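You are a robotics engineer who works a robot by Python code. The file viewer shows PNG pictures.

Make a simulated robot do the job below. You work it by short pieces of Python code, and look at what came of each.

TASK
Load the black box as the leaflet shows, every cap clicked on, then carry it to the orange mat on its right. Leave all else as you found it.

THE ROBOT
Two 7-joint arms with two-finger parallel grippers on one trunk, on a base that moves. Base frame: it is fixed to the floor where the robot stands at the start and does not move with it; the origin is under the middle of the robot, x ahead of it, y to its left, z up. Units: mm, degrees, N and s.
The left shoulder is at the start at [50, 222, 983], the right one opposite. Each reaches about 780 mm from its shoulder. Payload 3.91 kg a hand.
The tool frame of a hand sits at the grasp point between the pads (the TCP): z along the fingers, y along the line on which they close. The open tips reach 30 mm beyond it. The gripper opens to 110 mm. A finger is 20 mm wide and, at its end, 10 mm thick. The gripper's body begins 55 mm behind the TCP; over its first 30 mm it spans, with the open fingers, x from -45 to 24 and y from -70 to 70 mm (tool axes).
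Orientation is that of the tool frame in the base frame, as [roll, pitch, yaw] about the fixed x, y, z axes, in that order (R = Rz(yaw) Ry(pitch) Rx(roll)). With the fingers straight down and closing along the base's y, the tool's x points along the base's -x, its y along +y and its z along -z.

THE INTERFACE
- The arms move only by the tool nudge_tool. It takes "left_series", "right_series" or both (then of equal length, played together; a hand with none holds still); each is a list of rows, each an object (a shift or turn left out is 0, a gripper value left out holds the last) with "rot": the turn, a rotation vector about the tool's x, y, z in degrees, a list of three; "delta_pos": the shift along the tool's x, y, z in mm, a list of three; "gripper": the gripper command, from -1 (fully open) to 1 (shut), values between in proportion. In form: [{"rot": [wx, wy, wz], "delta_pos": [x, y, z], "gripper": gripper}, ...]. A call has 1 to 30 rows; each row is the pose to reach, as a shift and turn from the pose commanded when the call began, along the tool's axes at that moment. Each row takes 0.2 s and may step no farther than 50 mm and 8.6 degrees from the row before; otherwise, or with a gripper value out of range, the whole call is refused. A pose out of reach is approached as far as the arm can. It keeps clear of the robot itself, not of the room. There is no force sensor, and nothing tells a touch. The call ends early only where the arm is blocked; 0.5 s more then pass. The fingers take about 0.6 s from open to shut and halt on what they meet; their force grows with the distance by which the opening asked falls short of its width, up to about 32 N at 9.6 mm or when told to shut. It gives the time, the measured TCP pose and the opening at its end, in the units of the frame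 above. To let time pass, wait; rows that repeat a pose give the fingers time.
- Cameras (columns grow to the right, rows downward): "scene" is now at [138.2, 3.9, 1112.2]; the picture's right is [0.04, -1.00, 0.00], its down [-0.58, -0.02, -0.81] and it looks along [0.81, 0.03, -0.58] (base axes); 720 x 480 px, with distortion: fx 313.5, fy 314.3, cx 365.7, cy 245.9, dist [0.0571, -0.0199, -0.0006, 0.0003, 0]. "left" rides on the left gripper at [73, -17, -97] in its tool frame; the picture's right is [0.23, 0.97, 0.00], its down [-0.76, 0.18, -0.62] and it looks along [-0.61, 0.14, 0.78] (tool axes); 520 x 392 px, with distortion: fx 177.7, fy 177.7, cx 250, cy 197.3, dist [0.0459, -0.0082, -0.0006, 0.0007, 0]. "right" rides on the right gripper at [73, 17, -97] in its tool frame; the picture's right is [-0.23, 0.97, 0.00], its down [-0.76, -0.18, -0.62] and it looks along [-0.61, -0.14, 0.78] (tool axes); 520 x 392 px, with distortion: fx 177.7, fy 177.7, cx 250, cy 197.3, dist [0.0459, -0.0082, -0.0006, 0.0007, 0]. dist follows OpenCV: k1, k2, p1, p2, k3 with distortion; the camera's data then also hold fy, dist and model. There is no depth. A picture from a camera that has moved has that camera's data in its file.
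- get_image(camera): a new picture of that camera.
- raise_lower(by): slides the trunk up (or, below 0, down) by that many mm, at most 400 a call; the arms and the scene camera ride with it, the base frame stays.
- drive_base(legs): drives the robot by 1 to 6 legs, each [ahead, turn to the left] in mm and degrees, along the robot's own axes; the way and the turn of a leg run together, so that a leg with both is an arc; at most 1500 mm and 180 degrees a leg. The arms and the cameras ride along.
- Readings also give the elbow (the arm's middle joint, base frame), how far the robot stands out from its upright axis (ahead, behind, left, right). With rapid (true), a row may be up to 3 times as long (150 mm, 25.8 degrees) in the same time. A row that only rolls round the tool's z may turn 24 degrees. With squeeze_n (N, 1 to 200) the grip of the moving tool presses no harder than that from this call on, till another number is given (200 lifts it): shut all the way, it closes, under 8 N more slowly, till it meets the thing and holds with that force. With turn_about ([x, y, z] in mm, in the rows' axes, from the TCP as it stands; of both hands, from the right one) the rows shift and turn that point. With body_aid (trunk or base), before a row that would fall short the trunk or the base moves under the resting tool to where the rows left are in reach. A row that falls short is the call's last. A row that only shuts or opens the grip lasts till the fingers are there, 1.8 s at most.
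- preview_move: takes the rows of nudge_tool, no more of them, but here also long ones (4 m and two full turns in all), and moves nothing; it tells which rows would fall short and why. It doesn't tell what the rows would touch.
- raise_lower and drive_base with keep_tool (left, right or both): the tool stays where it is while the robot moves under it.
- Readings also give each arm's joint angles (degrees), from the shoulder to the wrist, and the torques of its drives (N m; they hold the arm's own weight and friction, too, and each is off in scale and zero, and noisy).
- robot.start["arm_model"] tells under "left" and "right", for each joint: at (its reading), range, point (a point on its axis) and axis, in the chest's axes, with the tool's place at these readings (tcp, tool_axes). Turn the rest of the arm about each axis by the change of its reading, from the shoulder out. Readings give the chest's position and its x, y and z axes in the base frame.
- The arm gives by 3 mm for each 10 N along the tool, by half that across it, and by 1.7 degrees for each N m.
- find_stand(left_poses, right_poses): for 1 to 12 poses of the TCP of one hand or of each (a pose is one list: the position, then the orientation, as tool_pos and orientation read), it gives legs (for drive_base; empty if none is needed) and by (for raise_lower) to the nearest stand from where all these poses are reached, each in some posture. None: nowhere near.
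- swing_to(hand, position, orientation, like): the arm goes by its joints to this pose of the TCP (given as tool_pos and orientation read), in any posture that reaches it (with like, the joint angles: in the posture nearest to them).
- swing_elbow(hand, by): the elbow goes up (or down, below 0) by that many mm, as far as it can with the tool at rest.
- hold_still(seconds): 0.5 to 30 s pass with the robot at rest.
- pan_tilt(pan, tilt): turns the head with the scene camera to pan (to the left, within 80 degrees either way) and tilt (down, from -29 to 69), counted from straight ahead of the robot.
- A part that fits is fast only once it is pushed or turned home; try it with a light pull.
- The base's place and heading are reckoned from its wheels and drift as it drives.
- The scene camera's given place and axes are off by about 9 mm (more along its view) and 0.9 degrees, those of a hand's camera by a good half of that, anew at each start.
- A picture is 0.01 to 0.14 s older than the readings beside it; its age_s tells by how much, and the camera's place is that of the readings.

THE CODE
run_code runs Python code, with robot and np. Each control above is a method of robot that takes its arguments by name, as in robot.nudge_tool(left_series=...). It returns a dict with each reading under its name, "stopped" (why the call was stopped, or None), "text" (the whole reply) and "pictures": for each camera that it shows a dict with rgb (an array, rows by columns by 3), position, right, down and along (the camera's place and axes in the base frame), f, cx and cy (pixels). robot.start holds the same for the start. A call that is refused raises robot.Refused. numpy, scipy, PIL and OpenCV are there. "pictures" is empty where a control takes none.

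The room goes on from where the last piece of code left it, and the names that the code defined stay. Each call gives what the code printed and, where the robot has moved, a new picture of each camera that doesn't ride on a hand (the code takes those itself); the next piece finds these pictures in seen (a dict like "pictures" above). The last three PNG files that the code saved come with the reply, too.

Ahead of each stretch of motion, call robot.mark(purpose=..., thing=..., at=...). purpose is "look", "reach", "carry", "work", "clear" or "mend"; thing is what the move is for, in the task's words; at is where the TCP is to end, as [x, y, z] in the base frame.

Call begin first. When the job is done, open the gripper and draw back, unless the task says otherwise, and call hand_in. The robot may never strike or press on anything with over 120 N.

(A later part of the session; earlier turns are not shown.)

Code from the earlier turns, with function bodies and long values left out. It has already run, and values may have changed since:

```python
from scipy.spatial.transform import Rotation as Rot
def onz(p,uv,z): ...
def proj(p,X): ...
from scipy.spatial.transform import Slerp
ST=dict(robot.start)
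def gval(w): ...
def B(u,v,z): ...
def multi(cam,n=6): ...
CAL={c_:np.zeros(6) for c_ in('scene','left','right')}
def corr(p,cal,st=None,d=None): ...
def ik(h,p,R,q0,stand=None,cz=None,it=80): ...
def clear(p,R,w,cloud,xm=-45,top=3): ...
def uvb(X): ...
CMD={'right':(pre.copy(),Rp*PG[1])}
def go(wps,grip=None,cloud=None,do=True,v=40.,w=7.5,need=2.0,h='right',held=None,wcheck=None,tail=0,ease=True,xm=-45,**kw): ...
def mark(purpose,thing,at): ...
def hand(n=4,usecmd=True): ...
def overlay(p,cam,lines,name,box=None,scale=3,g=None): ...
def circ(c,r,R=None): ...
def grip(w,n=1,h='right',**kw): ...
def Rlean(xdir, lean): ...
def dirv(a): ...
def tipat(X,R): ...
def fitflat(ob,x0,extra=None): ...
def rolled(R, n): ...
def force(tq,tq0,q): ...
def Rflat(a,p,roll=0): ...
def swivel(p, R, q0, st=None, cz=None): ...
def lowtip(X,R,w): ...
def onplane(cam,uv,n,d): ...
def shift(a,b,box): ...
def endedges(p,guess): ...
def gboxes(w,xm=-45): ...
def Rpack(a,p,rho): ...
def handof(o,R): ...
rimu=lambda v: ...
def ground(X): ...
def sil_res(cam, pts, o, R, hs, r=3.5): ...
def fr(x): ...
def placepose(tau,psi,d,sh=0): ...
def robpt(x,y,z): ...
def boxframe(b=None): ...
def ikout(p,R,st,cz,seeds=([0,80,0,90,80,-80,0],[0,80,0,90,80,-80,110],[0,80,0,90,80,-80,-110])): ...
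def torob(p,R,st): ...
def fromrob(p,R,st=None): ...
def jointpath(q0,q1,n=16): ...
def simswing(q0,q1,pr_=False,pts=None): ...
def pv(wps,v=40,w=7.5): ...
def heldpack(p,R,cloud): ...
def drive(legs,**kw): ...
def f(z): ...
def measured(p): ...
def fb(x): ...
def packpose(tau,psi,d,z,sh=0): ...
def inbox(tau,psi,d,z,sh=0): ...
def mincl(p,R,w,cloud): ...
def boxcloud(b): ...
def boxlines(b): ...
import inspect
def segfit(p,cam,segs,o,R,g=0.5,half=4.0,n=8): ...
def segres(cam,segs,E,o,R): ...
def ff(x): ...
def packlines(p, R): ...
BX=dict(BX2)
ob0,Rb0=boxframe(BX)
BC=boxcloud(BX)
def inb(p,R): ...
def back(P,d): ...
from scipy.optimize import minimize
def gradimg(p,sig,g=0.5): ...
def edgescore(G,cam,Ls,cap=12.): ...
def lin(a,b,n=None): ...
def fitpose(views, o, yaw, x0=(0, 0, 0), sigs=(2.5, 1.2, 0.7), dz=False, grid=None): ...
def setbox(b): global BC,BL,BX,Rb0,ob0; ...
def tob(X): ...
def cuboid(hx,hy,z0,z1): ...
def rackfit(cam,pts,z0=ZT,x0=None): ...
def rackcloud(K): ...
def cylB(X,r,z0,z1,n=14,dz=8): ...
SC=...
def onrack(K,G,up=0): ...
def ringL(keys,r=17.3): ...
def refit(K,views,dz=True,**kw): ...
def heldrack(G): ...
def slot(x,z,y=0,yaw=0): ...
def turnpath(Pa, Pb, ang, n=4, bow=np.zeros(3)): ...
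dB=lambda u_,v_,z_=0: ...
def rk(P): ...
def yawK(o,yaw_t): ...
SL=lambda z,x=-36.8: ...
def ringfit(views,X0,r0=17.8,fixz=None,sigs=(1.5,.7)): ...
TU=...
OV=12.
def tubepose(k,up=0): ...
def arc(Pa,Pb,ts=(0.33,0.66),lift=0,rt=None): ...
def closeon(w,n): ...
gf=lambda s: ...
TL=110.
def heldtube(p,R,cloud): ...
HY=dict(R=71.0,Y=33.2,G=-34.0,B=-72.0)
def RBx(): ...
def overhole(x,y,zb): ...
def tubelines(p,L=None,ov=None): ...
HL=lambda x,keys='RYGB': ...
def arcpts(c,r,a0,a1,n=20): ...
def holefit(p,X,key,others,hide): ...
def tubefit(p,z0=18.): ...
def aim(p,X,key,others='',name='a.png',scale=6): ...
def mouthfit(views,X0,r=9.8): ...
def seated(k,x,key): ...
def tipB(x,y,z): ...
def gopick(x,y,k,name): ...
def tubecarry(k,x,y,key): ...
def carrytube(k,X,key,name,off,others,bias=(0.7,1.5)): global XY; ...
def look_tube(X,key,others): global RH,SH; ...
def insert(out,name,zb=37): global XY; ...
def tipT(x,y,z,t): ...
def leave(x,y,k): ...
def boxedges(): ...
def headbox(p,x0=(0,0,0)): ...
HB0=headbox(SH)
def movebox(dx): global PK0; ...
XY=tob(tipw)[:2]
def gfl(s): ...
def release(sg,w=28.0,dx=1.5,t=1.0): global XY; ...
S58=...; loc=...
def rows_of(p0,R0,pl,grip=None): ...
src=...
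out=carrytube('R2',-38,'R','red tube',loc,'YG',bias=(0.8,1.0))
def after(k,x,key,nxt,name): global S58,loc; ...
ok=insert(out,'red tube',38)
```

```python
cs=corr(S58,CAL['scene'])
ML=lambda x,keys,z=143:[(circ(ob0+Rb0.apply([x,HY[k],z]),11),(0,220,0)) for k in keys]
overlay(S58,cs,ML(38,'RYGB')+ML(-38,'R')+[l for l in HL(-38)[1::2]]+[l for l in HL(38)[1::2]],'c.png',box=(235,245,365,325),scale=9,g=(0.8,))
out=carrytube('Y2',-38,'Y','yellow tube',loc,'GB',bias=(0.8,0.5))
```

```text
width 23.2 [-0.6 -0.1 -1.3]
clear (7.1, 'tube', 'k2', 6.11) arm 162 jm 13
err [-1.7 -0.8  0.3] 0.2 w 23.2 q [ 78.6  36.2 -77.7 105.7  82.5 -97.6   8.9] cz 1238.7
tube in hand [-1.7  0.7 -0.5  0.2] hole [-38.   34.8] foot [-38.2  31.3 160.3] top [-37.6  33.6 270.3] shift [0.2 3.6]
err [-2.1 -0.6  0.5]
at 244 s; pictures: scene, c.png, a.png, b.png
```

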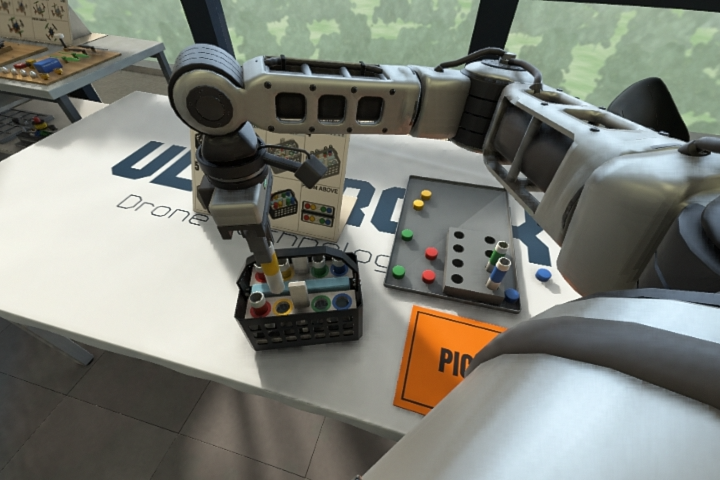

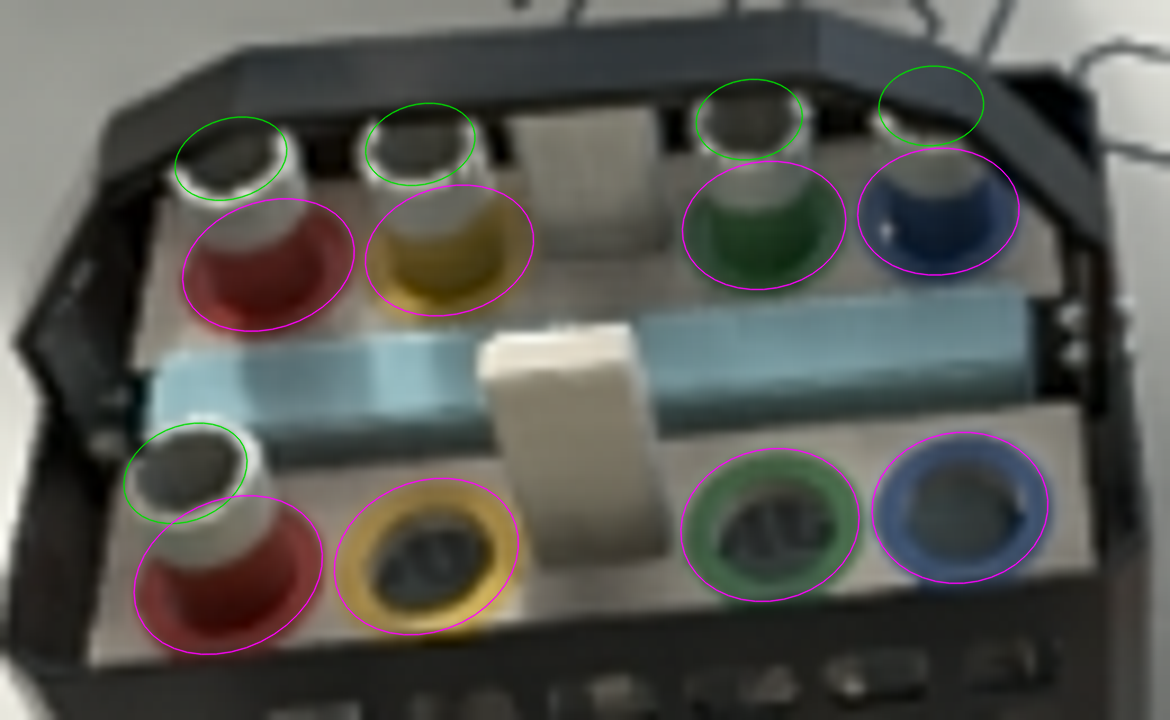

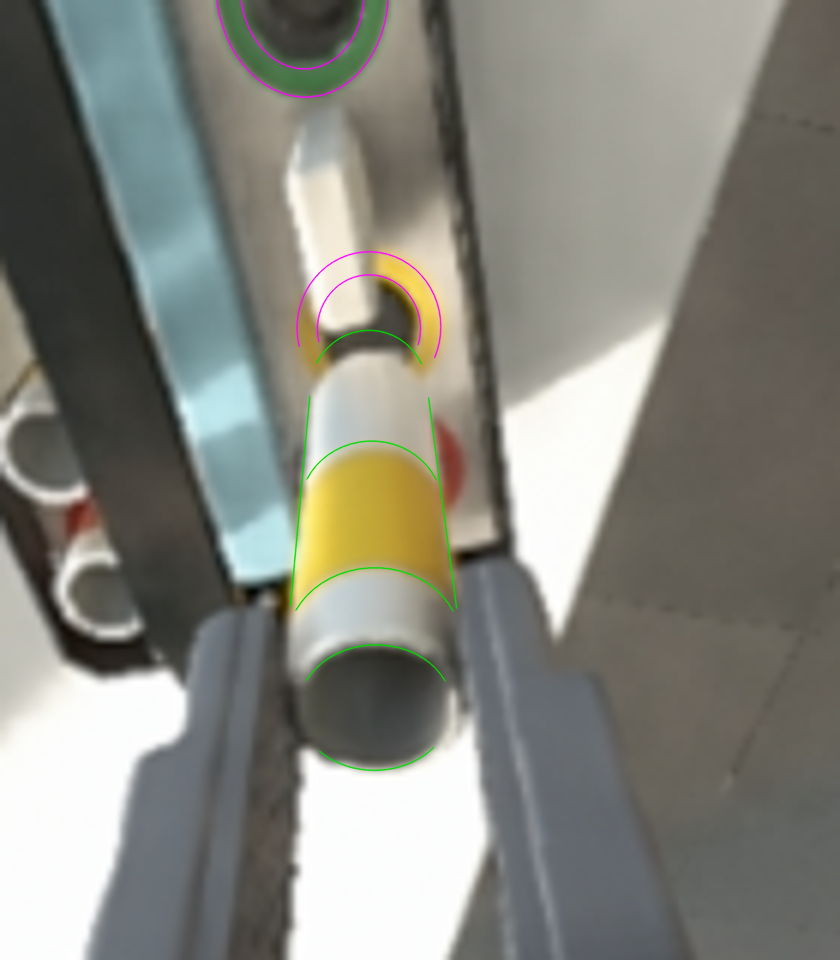

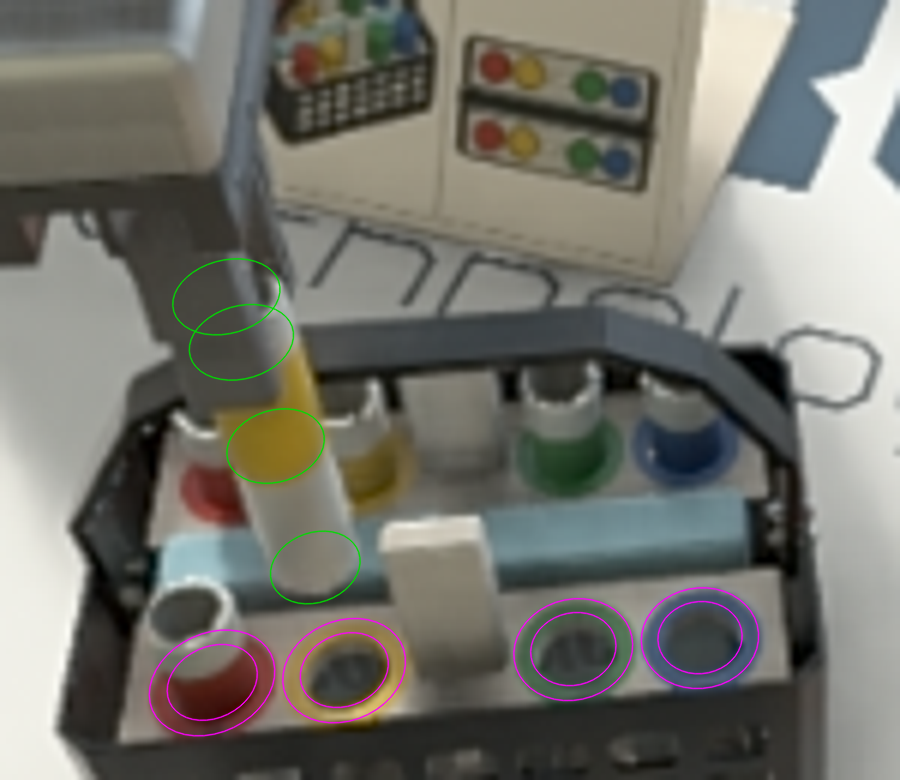

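```python
srcf=inspect.getsource(tubefit).replace("x=np.zeros(4)","x=np.array([loc[0]-.4,loc[0]-1.4,0,0.])").replace("+0.03*x[2]**2","+0.03*(x[1]-x[0]+.9)**2+0.03*x[2]**2").replace("for sg in(1.3,.7)","for sg in(.9,.7)"); exec(srcf)
out=aim(RH,-38,'Y','GB')
```

```text
tube in hand [-1.5 -2.7 -0.4 -0.2] hole [-38.   34.8] foot [-37.8  34.7 160.3] top [-37.7  33.4 270.3] shift [-0.1  0.1]
at 244 s; pictures: a.png
```

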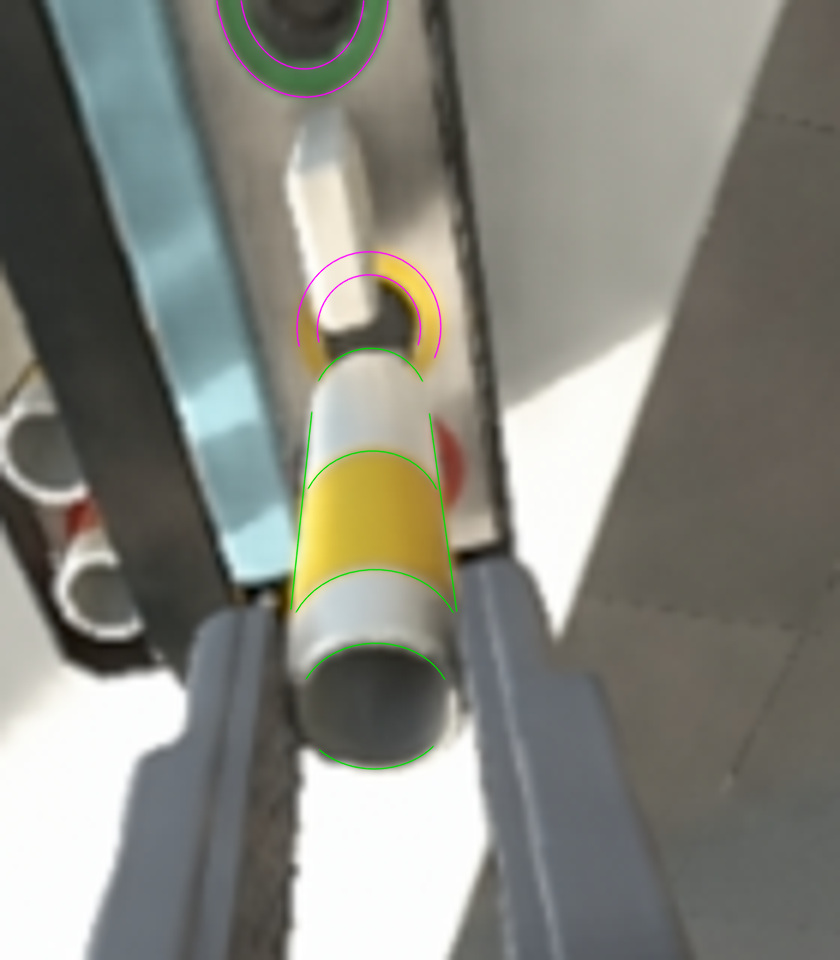

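```python
def insert(out,name,zb=40,rock=0.9,w=29.5):
    global XY,PRE,POST
    d,hole,foot,top=out; p0,R0=CMD['right']; F=ob0+Rb0.apply(foot); sg=np.sign(hole[0])
    tl=np.array([0.4*(foot[0]-top[0]),0.8*(foot[1]-top[1])])/110; dR=Rot.from_rotvec(Rb0.apply([-tl[1],tl[0],0]))
    zc=tob(p0)[2]-30+OV-TL
    P=lambda z_:(F+dR.apply(p0-F)+Rb0.apply([d[0],d[1],z_-zc]),dR*R0)
    piv=ob0+Rb0.apply([hole[0],hole[1],25]); rR=Rot.from_rotvec(Rb0.apply([0,np.radians(sg*rock),0])); Pe=(piv+rR.apply(P(zb)[0]-piv),rR*P(zb)[1])
    wps=([(*P(140),14),(*P(114),16)] if zc>130 else [(*P(114),7)])+[(*P(100),7),(*P(53),17),(*P(44.5),7),(*Pe,5)]
    r=go(wps,cloud=BC,need=1)
    if not r: return
    p=PRE=hand(3); e=np.mean([Rb0.inv().apply(m[0]-CMD['right'][0]) for m in measured(p)],0)
    x_=mouthfit([(p,p['cam'])],p['T'][0]+p['T'][1].apply([-(top[1]-tob(p0)[1]),0,18])); q=proj(p['cam'],np.atleast_2d(x_))[0]
    q0=proj(RH['cam'],np.atleast_2d(ob0+Rb0.apply(top)))[0]; print('err',e,'mouth moved px',q-q0,'box',headbox(multi('scene',4),HB0)-HB0)
    XY=tob(CMD['right'][0]+CMD['right'][1].apply([0,0,30]))[:2]
    ok=abs(q-q0).max()<2.2 and e[2]<2.5
    overlay(p,p['cam'],boxlines(BX)+HL(hole[0]),'c.png',box=(110,60,370,280),scale=4,g=(0.7,))
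    if ok:
        mark('clear',name,tipB(*XY,176)[0]); t0=ST['time']; grip(w); print('dt',ST['time']-t0,'box',headbox(multi('scene',4),HB0)-HB0); p=POST=hand(3)
        overlay(p,p['cam'],boxlines(BX)+HL(hole[0]),'a.png',box=(110,60,370,280),scale=4,g=(0.7,))
    return ok
ok=insert(out,'yellow tube',40.5); print(ok)
```

```text
clear (2.5, 'fin-', 'handle', 3.69) arm 100 jm 21
err [ 0.5  0.8 -1.5] 0.3 w 23.2 q [ 66.8  34.2 -84.8  99.9  69.  -86.2   6.6] cz 1238.6
err [ 0.2  0.1 -0.4] mouth moved px [-0.6  0.5] box [ 0.1 -0.1 -0. ]
width 29.5
dt 0.6000000000000227 box [ 2.4  0.4 -0.7]
True
at 247 s; pictures: scene, c.png, a.png
```

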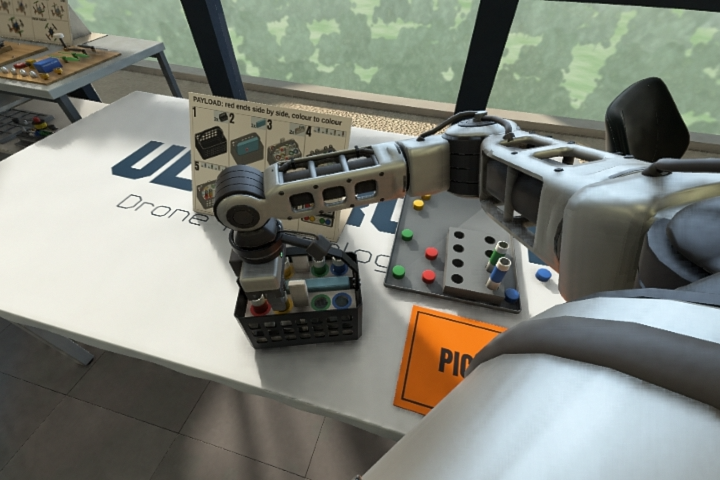

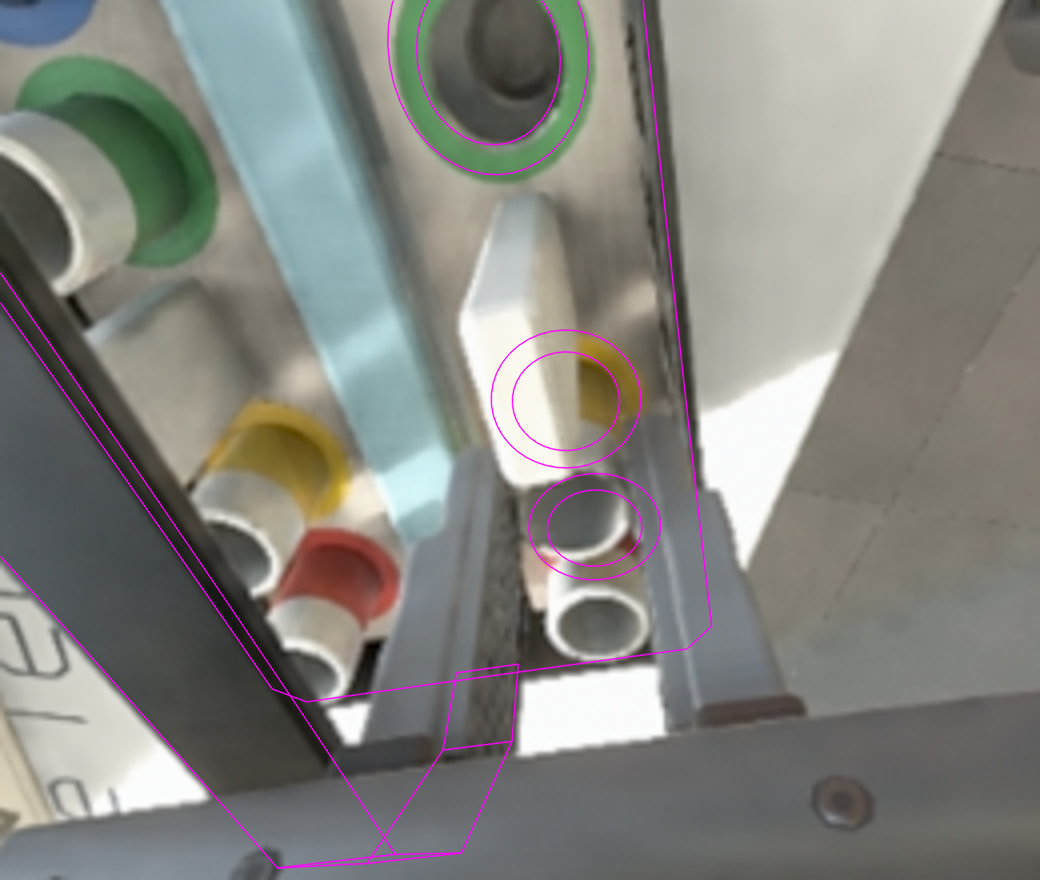

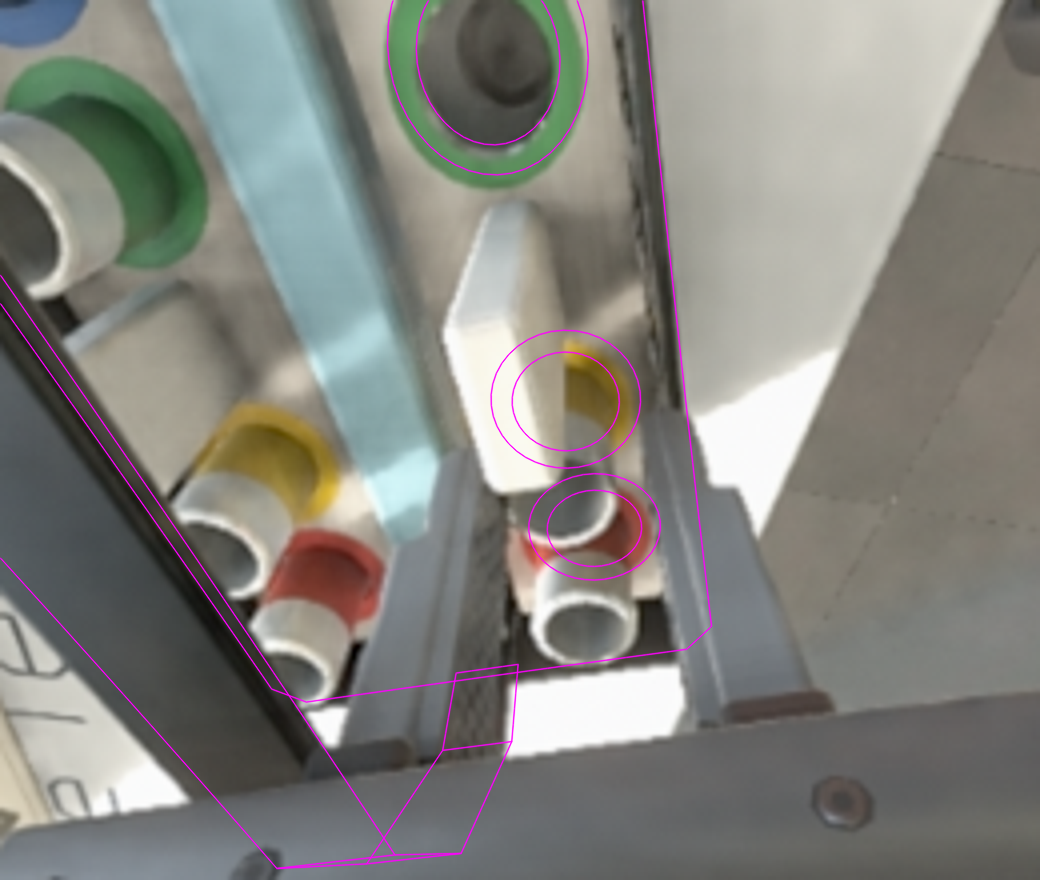

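```python
tipw=CMD['right'][0]+CMD['right'][1].apply([0,0,30])
movebox(headbox(multi('scene',5),HB0)-HB0); XY=tob(tipw)[:2]; print(XY)
seated('Y2',-38.5,'Y')
_gb3=gboxes
def gboxes(w,xm=-45):
    b=dict(_gb3(w,xm))
    for sg,k in((1,'car+'),(-1,'car-')):
        lo,hi=sorted([sg*w/2,sg*(w/2+17)]); b[k]=np.array([(-13,13),(lo,hi),(-54,-34)],float)
    return b
print({k:v.tolist() for k,v in _gb3(24).items()})
def edirB(sx,sy,psi): return Rb0.apply([sx*np.sin(np.radians(psi)),sy*np.cos(np.radians(psi)),0])
def toolfor(o,e,lam,ov): return tipat(np.array(o)-[0,0,ov],Rlean(e,-lam))
for key in 'GB':
    o=ob0+Rb0.apply([-38,HY[key],144]); cl={k:v for k,v in SC.items() if k in('handle','rim','k2','t_Y2','t_R2','pack','t_G1','t_B1')}
    if key=='B': cl['t_G2']=cylB(ob0+Rb0.apply([-38,HY['G'],0]),12,ob0[2]+108,ob0[2]+143,n=20)
    for psi in(20,30,40):
        for lam in(12,18,24):
            P=toolfor(o,edirB(-1,-1,psi),lam,12); print(key,psi,lam,clear(*P,30,cl,top=2))
```

```text
{'x': 706.3, 'y': 311.2, 'z': 750.9, 'yaw': 0.5}
[-42.   32.5]
{'tip+': [[-10.0, 10.0], [12.0, 22.0], [3.0, 30.0]], 'fin+': [[-10.0, 10.0], [12.0, 26.0], [-42.0, 3.0]], 'car+': [[-12.0, 12.0], [12.0, 27.5], [-54.0, -42.0]], 'tip-': [[-10.0, 10.0], [-22.0, -12.0], [3.0, 30.0]], 'fin-': [[-10.0, 10.0], [-26.0, -12.0], [-42.0, 3.0]], 'car-': [[-12.0, 12.0], [-27.5, -12.0], [-54.0, -42.0]], 'rail': [[-24.0, 24.0], [-58.0, 58.0], [-72.0, -52.5]], 'body': [[-24.0, 24.0], [-58.0, 58.0], [-101.0, -72.0]], 'wrist': [[-45.0, 45.0], [-45.0, 45.0], [-200.0, -101.0]], 'cam': [[64.0, 101.0], [0.0, 38.0], [-130.0, -88.0]], 'motor': [[-45.0, -20.0], [-19.0, 19.0], [-88.0, -53.0]]}
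G 20 12 [(-0.3, 'car-', 'handle'), (3.2, 'fin-', 'handle')]
G 20 18 [(1.6, 'car-', 'handle'), (5.4, 'fin-', 'handle')]
G 20 24 [(3.7, 'car-', 'handle'), (7.0, 'tip+', 'rim')]
G 30 12 [(1.8, 'car-', 'handle'), (5.1, 'tip+', 'k2')]
G 30 18 [(5.0, 'car-', 'handle'), (5.3, 'tip+', 'k2')]
G 30 24 [(5.5, 'tip+', 'k2'), (7.0, 'tip+', 'rim')]
G 40 12 [(2.5, 'tip+', 'k2'), (4.8, 'car-', 'handle')]
G 40 18 [(2.6, 'tip+', 'k2'), (8.0, 'tip+', 'rim')]
G 40 24 [(2.7, 'tip+', 'k2'), (7.1, 'tip+', 'rim')]
B 20 12 [(1.3, 'fin-', 'handle'), (7.0, 'car-', 'handle')]
B 20 18 [(2.4, 'fin-', 'handle'), (8.0, 'tip+', 'rim')]
B 20 24 [(3.2, 'fin-', 'handle'), (7.0, 'tip+', 'rim')]
B 30 12 [(2.6, 'fin-', 'handle'), (9.0, 'tip+', 'rim')]
B 30 18 [(4.0, 'fin-', 'handle'), (8.0, 'tip+', 'rim')]
B 30 24 [(5.0, 'fin-', 'handle'), (7.0, 'tip+', 'rim')]
B 40 12 [(4.4, 'fin-', 'handle'), (7.6, 'tip+', 't_G2')]
B 40 18 [(5.8, 'fin-', 'handle'), (8.0, 'tip+', 'rim')]
B 40 24 [(7.1, 'tip+', 'rim'), (7.8, 'fin-', 'handle')]
at 247 s; pictures: none, as the robot has not moved
```

```python
LAM=22.
def heldframe(T,lam=None,ov=None):
    lam=LAM if lam is None else lam; ov=OV if ov is None else ov
    Rf=T[1]*Rlean([1,0,0],-lam).inv(); return T[0]+T[1].apply([0,0,30])+Rf.apply([0,0,ov]),Rf
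def tubepose(k,up=0): return toolfor(B(*TU[k],864+up),dirv(275.5),LAM,OV)
def heldtube(p,R,cloud):
    o,Rf=heldframe((p,R)); out=[]
    for n,X in cloud.items():
        Xl=Rf.inv().apply(X-o); dr=np.hypot(Xl[:,0],Xl[:,1])-12; dz=np.maximum(Xl[:,2],-TL-Xl[:,2])
        out.append((round(float((np.hypot(np.maximum(dr,0),np.maximum(dz,0))+np.minimum(np.maximum(dr,dz),0)).min()),1),'tube',n))
    return min(out)
def gopick2(lv,k,name,sopen):
    pre=tubepose(k,45); mark('reach',name,tubepose(k)[0])
    r=go(lv+arc(lv[-1],pre,lift=12)+[pre,(*tubepose(k,16),25),(*tubepose(k),12)],grip=lambda s:None if s<sopen else 37,cloud=SC,v=45,w=8.2,need=-3,squeeze_n=12)
    if r:
        p=hand(3); x_=mouthfit([(p,p['cam'])],B(*TU[k],864)); Xm=onz(p['cam'],proj(p['cam'],np.atleast_2d(x_))[0],864); o,Rf=heldframe(p['T']); loc=Rf.inv().apply(Xm-o); print('mouth in grip',loc)
        overlay(p,p['cam'],[circ(Xm,9.8)],'c.png',box=(170,90,350,270),scale=4,g=(1.0,)); return loc
x,y=XY; z0=tob(CMD['right'][0])[2]-30
lv=[(*tipT(x-0.2,y,z0+3,-3),3),(*tipT(x-0.3,y,150,-4),12),(*tipT(x-5,y,178,-4),22),tipT(x-12,y-15,200,-2),tipB(x-8,-75,218)]
loc=gopick2(lv,'G2','green tube',4.2)
S58=multi('scene',6); hb=headbox(S58,HB0)-HB0; print('box moved',hb); movebox(hb)
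overlay(S58,corr(S58,CAL['scene']),ML(38,'RYGB')+ML(-38,'RY')+[l for l in HL(-38)[1::2]],'b.png',box=(235,245,365,325),scale=8,g=(0.8,))
```

```text
clear (-1.0, 'tip-', 't_Y2', 0.92) arm 103 jm 18
err [ 0.5 -1.1 -0. ] 0.2 w 37.2 q [  65.3   99.5 -108.9   83.2  131.8  -40.7  -83. ] cz 1239.7
mouth in grip [-2.9  0.6 -0.2]
box moved [-0.2  0.3  0.1]
{'x': 706.1, 'y': 311.5, 'z': 750.9, 'yaw': 0.6}
at 251 s; pictures: scene, c.png, b.png
```

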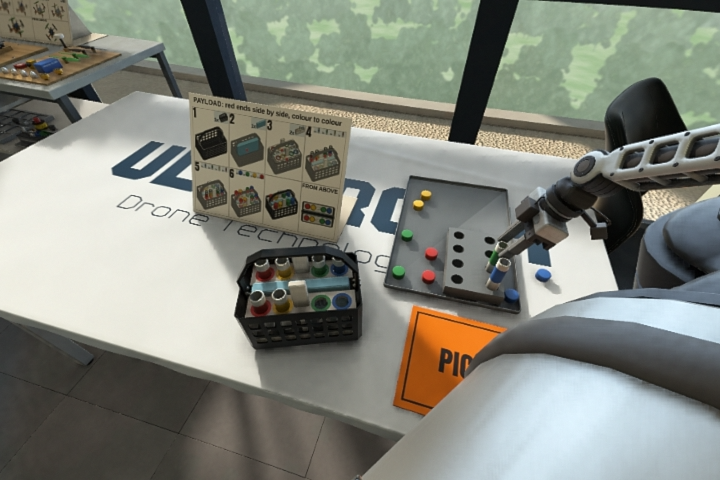

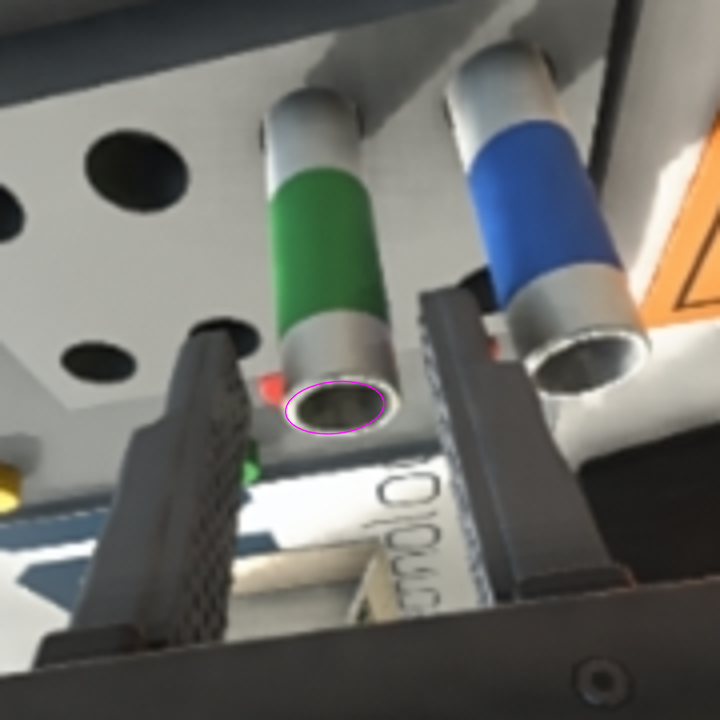

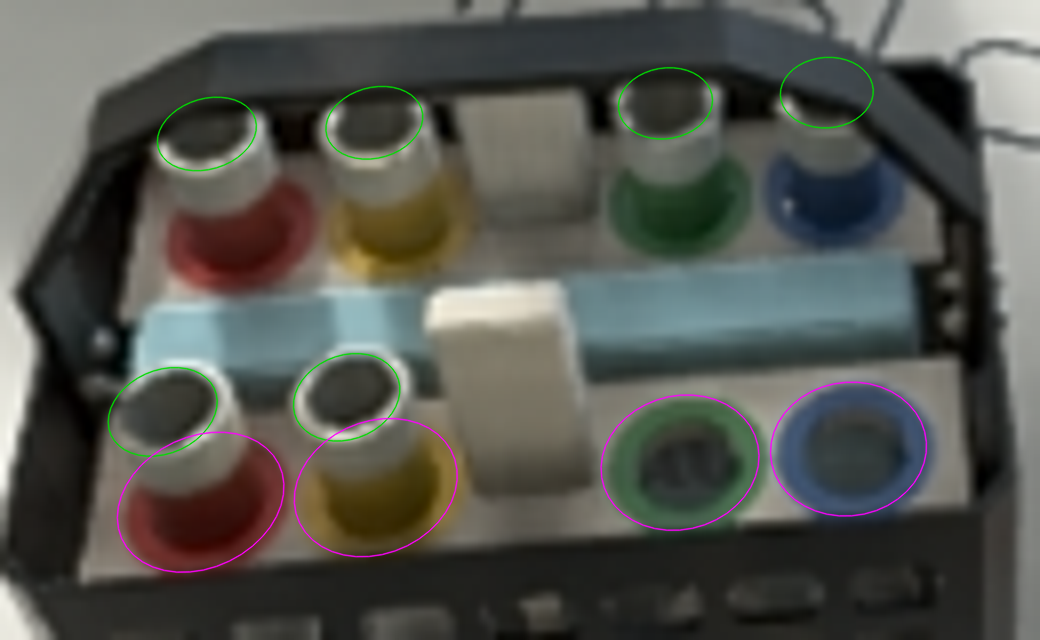

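```python
def overhole2(x,y,zb,psi): return toolfor(ob0+Rb0.apply([x,y,zb+TL]),edirB(-1,-1,psi),LAM,OV)
def tubefit2(p):
    cam=p['cam']; o,Rf=heldframe(p['T']); c=Rf.inv().apply(cam['position']-o); az=np.degrees(np.arctan2(c[1],c[0])); da=np.degrees(np.arccos(12/np.hypot(c[0],c[1])))
    def model(x):
        ax=lambda z_:np.array([x[0]+(x[1]-x[0])*z_/110,x[2]+(x[3]-x[2])*z_/110,x[4]-z_])
        Ls=[arcpts(ax(z_),r_,az-62,az+62) for z_,r_ in((15,12),(56,12),(110,12))]+[arcpts(ax(0),9.8,az-62,az+62),arcpts(ax(0),9.8,az+130,az+230)]
        Ls+=[lin(ax(22)+12*np.array([np.cos(a),np.sin(a),0]),ax(102)+12*np.array([np.cos(a),np.sin(a),0]),20) for a in np.radians([az+da,az-da])]
        return [Rf.apply(l)+o for l in Ls]
    x=np.array([loc[0],loc[0]-.5,0,0,0.])
    for sg in(1.0,.7):
        G=gradimg(p,sg,0.8); x=minimize(lambda x:-edgescore(G,cam,model(x))+0.02*(x[1]-x[0]+.5)**2+0.03*x[2]**2+0.01*(x[3]-x[2])**2+0.04*x[4]**2,x,method='Nelder-Mead',options=dict(initial_simplex=np.vstack([x,x+np.eye(5)*sg*.8]),xatol=.03,fatol=1e-5)).x
    return x,model(x),o,Rf
def look2(X,key,others):
    global RH,SH
    p=RH=hand(6); SH=multi('scene',6); cs=corr(SH,CAL['scene']); xt,Lt,o,Rf=tubefit2(p)
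    ft=o+Rf.apply([xt[1],xt[3],xt[4]-110]); tp=o+Rf.apply([xt[0],xt[2],xt[4]]); xh,Lh=holefit(p,X,key,others,[circ(ft,12.5),circ(tp,12.5)])
    foot,top=tob(ft),tob(tp); hole=np.array([X+xh[0],HY[key]+xh[1]]); d=hole-foot[:2]; print('in hand',np.round(xt,1),'hole',np.round(hole,1),'foot',foot,'top',top,'shift',np.round(d,1))
    overlay(p,p['cam'],[(l,(0,220,0)) for l in Lt]+Lh,'a.png',box=(180,40,340,220),scale=5.5,g=(0.8,))
    overlay(SH,cs,[(circ(ft+(tp-ft)*t,12),(0,220,0)) for t in(0,.49)]+[circ(ob0+Rb0.apply([hole[0],HY[k]+xh[1],107.5]),17.7) for k in 'GB'],'b.png',box=(285,235,375,325),scale=10,g=(0.7,)); print('err',np.mean([Rb0.inv().apply(m[0]-CMD['right'][0]) for m in measured(RH)],0)); return d,hole,foot,top
def carry2(k,X,key,name,psi,others):
    closeon(24,12)
    if not 22<ST['right_width']<25: print('bad grip'); return
    SC.pop(k,None); SCt={k_:v for k_,v in SC.items() if k_!='block'}
    x,y=np.array([X+1.0,HY[key]+1.0])-loc[0]*Rb0.inv().apply(edirB(-1,-1,psi))[:2]
    l1=tubepose(k,48); a0=overhole2(x+4,-135,172,psi); sl=Slerp([0,1],Rot.concatenate([l1[1],a0[1]])); m=l1[0]*.55+a0[0]*.45; m[2]=l1[0][2]+0.72*(a0[0][2]-l1[0][2])
    wps=[(*tubepose(k,12),12),(*l1,25),(m,sl(.5)),a0,overhole2(x-2,y-18,160,psi),(*overhole2(x,y,141,psi),30),(*overhole2(x,y,121,psi),18)]
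    mark('carry',name,overhole2(x,y,36,psi)[0])
    if go(wps,cloud=SCt,held=heldtube,v=45,need=4): return look2(X,key,others)
out=carry2('G2',-38,'G','green tube',30,'B')
```

```text
width 23.4 [ 0.3 -1.1  0.2]
clear (8.7, 'tube', 'k2', 6.11) arm 159 jm 5
err [ 0.7 -2.3 -1.4] 0.3 w 23.4 q [ 60.5  63.3 -72.4 131.7  60.6 -74.2  39.4] cz 1236.4
in hand [-3.6 -5.1  0.2 -0.4  0.2] hole [-37.4 -32.9] foot [-35.7 -31.7 120.3] top [-36.  -33.5 230.3] shift [-1.7 -1.2]
err [ 0.8 -2.  -2.1]
at 256 s; pictures: scene, a.png, b.png
```

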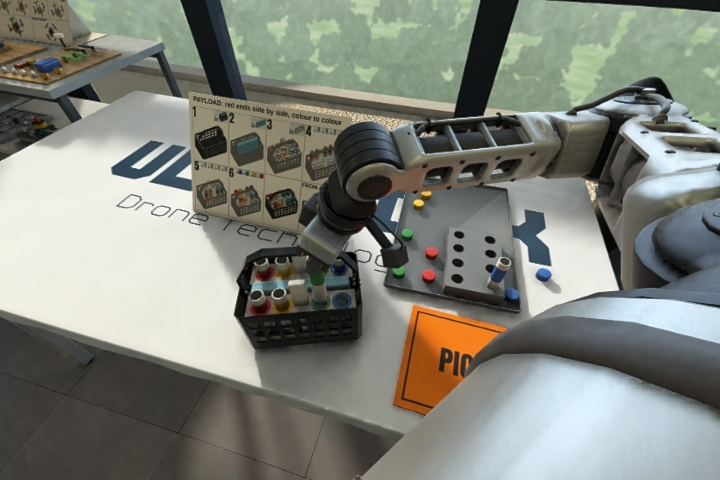

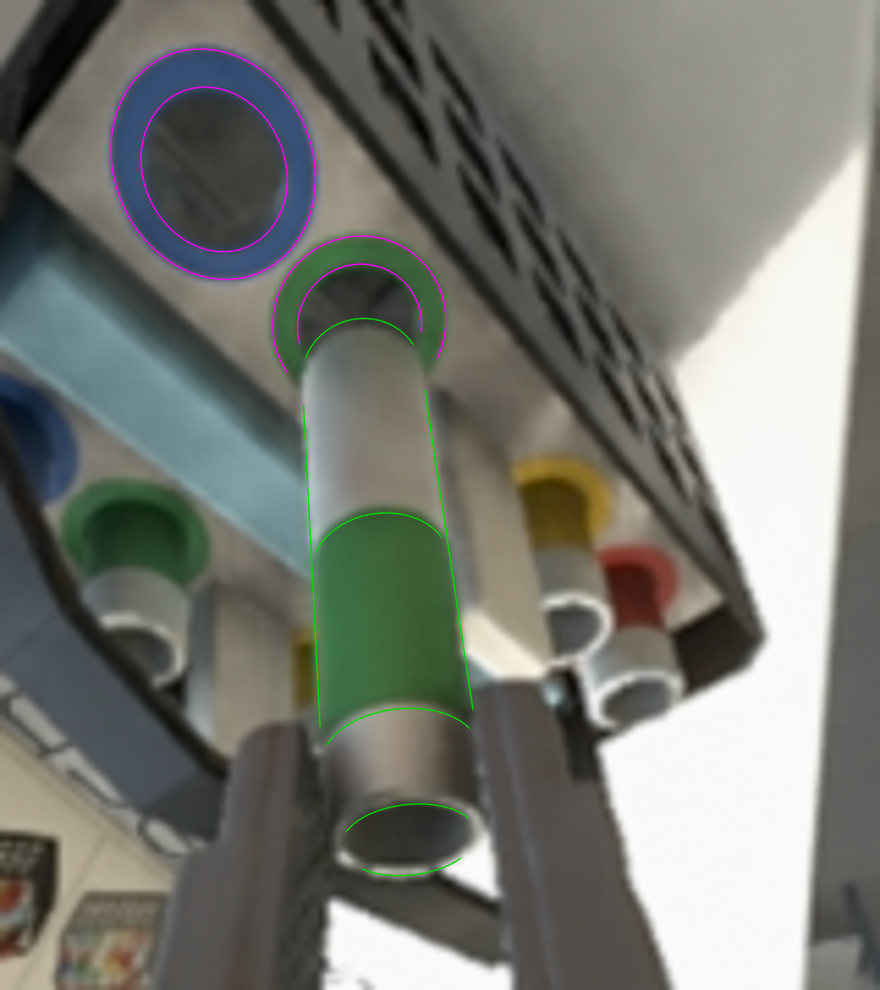

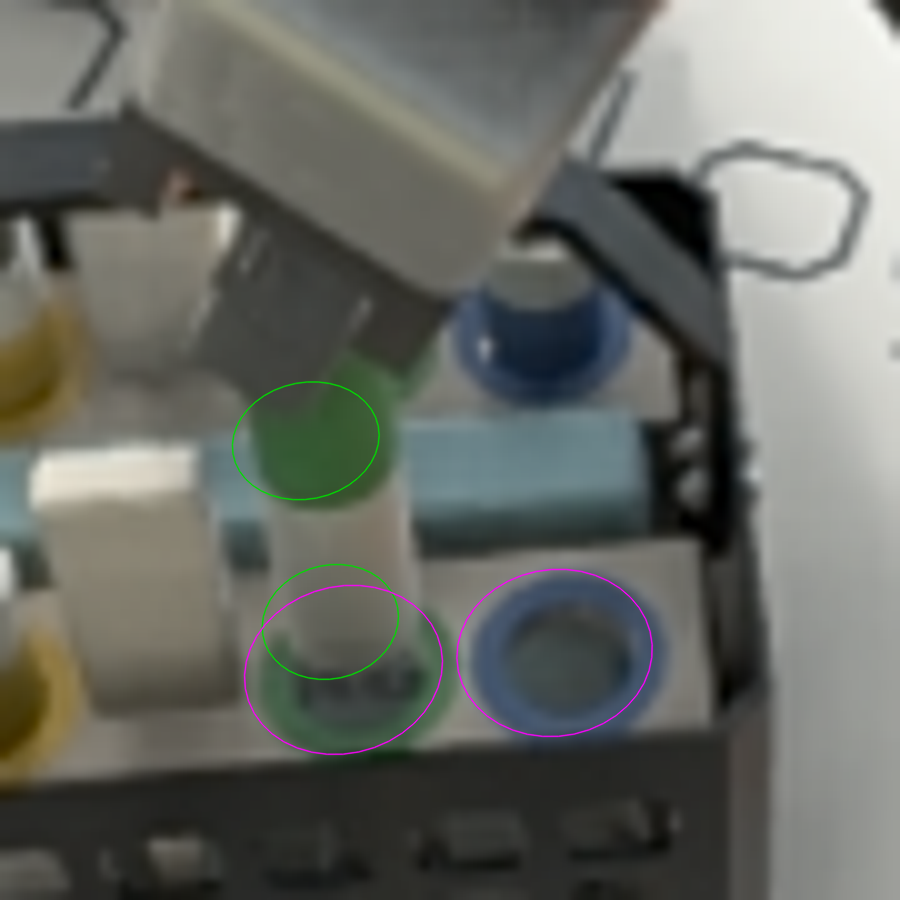

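```python
def insert2(out,name,zb=36.5,w=29.5):
    global PRE,POST
    d,hole,foot,top=out; p0,R0=CMD['right']; F=ob0+Rb0.apply(foot)
    tl=0.6*(foot[:2]-top[:2])/110; dR=Rot.from_rotvec(Rb0.apply([-tl[1],tl[0],0])); zc=tob(heldframe(CMD['right'])[0])[2]-TL
    P=lambda z_:(F+dR.apply(p0-F)+Rb0.apply([d[0],d[1],z_-zc]),dR*R0)
    r=go([(*P(114),7),(*P(100),7),(*P(53),17),(*P(zb),7)],cloud={k:v for k,v in SC.items() if k in('handle','k2','rim') or k.startswith('t_')},need=2)
    if not r: return
    p=PRE=hand(3); e=np.mean([Rb0.inv().apply(m[0]-CMD['right'][0]) for m in measured(p)],0)
    tl_=RH['T'][1].inv().apply(ob0+Rb0.apply(top)-RH['T'][0]); x_=mouthfit([(p,p['cam'])],p['T'][0]+p['T'][1].apply(tl_)); q=proj(p['cam'],np.atleast_2d(x_))[0]
    q0=proj(RH['cam'],np.atleast_2d(ob0+Rb0.apply(top)))[0]; print('err',e,'mouth moved px',q-q0)
    ok=abs(q-q0).max()<2.5 and e[2]<2.5
    overlay(p,p['cam'],HL(hole[0]),'c.png',box=(110,60,370,280),scale=3,g=(0.7,))
    if ok:
        mark('clear',name,back(CMD['right'],45)[0]); t0=ST['time']; grip(w); print('dt',ST['time']-t0,'box',headbox(multi('scene',4),HB0)-HB0); p=POST=hand(3)
        overlay(p,p['cam'],HL(hole[0]),'a.png',box=(110,60,370,280),scale=3,g=(0.7,))
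    return ok
out[0][1]+=0.3
ok=insert2(out,'green tube'); print(ok)
```

```text
clear (7.3, 'tip-', 'handle', 1.85) arm 105 jm 13
err [-0.6 -0.5 -0.8] 0.1 w 23.4 q [ 50.6  59.6 -77.9 125.   47.1 -66.2  40.4] cz 1236.3
err [-0.8 -0.1 -1.1] mouth moved px [ 0.  -0.7]
width 29.5
dt 0.5 box [0.2 0.1 0.2]
True
at 260 s; pictures: scene, c.png, a.png
```

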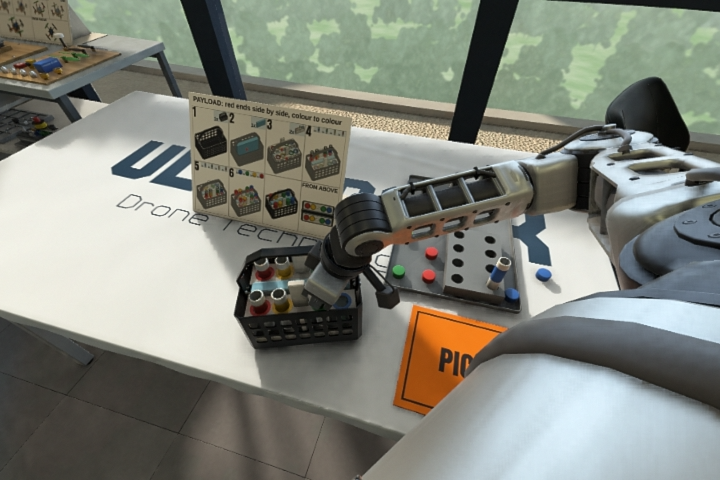

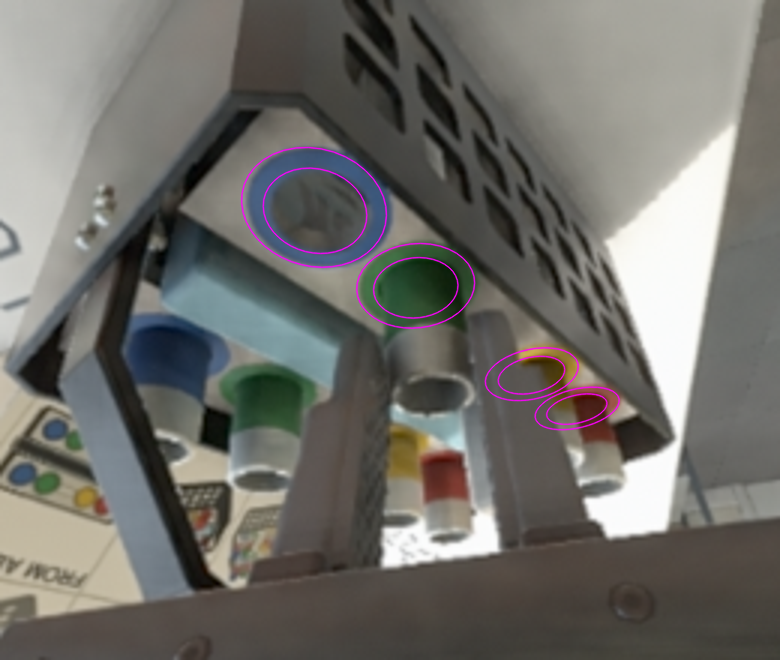

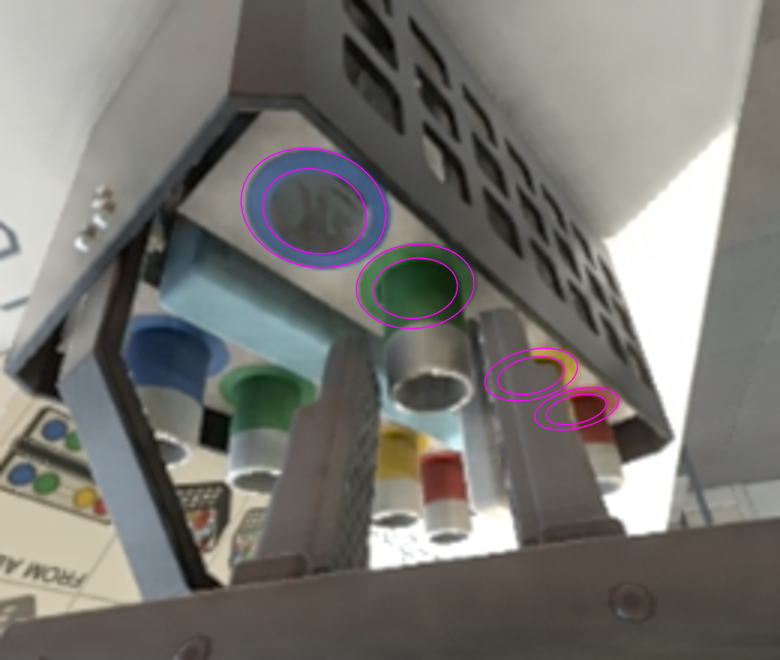

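```python
seated('G2',-37.6,'G'); P0=CMD['right']
lv=[(*back(P0,16),12),(*back(P0,45),25),toolfor(ob0+Rb0.apply([-36,-125,210]),edirB(-1,-1,20),18,OV)]
loc=gopick2(lv,'B2','blue tube',2.2)
S58=multi('scene',6); hb=headbox(S58,HB0)-HB0; print('box moved',hb); movebox(hb)
for psi in(30,40):
    for y_,zb in((-135,172),(-72,121),(-72,36)): print(psi,y_,zb,ik('right',*overhole2(-36,y_,zb,psi),[60,63,-72,131,60,-74,39])[:3])
```

```text
clear (4.0, 'tip-', 't_G2', 0.74) arm 110 jm 11
err [ 1.1 -0.4 -1. ] 0.2 w 37.5 q [  57.8  105.1 -105.5   95.5  128.5  -33.6  -78.8] cz 1235.9
mouth in grip [-4.  -2.7  0.4]
box moved [ 0.  0. -0.]
{'x': 706.2, 'y': 311.5, 'z': 750.9, 'yaw': 0.6}
30 -135 172 (array([ 61.5,  88.9, -64.2, 140.3,  78.6, -68.6,  24.8]), np.float64(2.087810599218543e-13), np.float64(3.73643491011822))
30 -72 121 (array([ 60.3,  71.5, -72.5, 134.6,  63.2, -70.6,  35.9]), np.float64(1.8451374385438942e-13), np.float64(9.431806984248254))
30 -72 36 (array([ 46.1,  67.5, -74.4, 127.5,  48.6, -61.7,  36.3]), np.float64(2.4775294971226508e-14), np.float64(16.497927719898087))
40 -135 172 (array([ 62.1,  87.1, -64.5, 142.3,  73.6, -72.1,  38.9]), np.float64(2.667410026863517e-13), np.float64(1.6503404259441652))
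40 -72 121 (array([ 62. ,  69.5, -74.7, 136. ,  58.9, -74.5,  49.5]), np.float64(1.2332899484404142e-13), np.float64(7.959400448024184))
40 -72 36 (array([ 46.3,  65.7, -75.3, 128.9,  43.6, -66.2,  49.7]), np.float64(3.0647754031623e-13), np.float64(15.143667682055423))
at 263 s; pictures: scene, c.png
```

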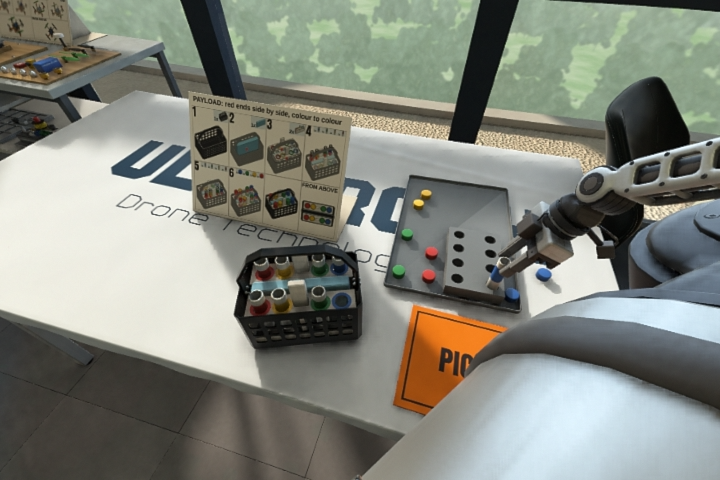

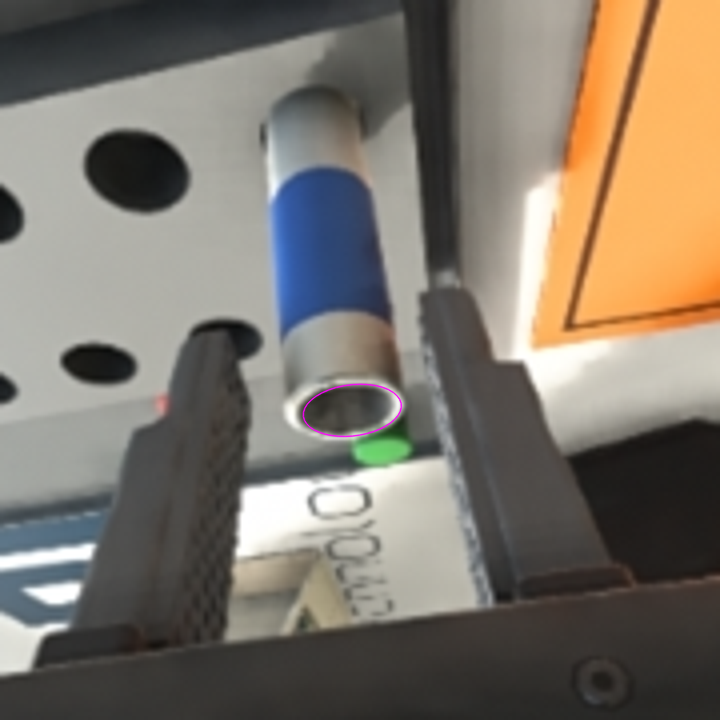

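```python
loc=np.array([-3.6,0,0])
s2=inspect.getsource(carry2).replace("a0=overhole2(x+4,-135,172,psi)","a0=overhole2(-4,-130,168,22)").replace("overhole2(x-2,y-18,160,psi)","overhole2(x+3,y-16,160,psi-5)"); exec(s2)
out=carry2('B2',-38,'B','blue tube',38,'')
```

```text
width 23.3 [ 1.2 -0.3 -0.9]
clear (5.6, 'tube', 'handle', 4.54) arm 192 jm 6
err [-1.4 -0.8  0.2] 0.3 w 23.3 q [ 53.7  69.8 -66.3 137.5  58.1 -75.8  46.3] cz 1236.0
in hand [-3.5 -5.2 -0.1 -0.5 -0.3] hole [-36.7 -70.9] foot [-36.8 -69.6 120.8] top [-37.7 -71.4 230.8] shift [ 0.1 -1.3]
err [-1.4 -0.4  0.1]
at 269 s; pictures: scene, a.png, b.png
```

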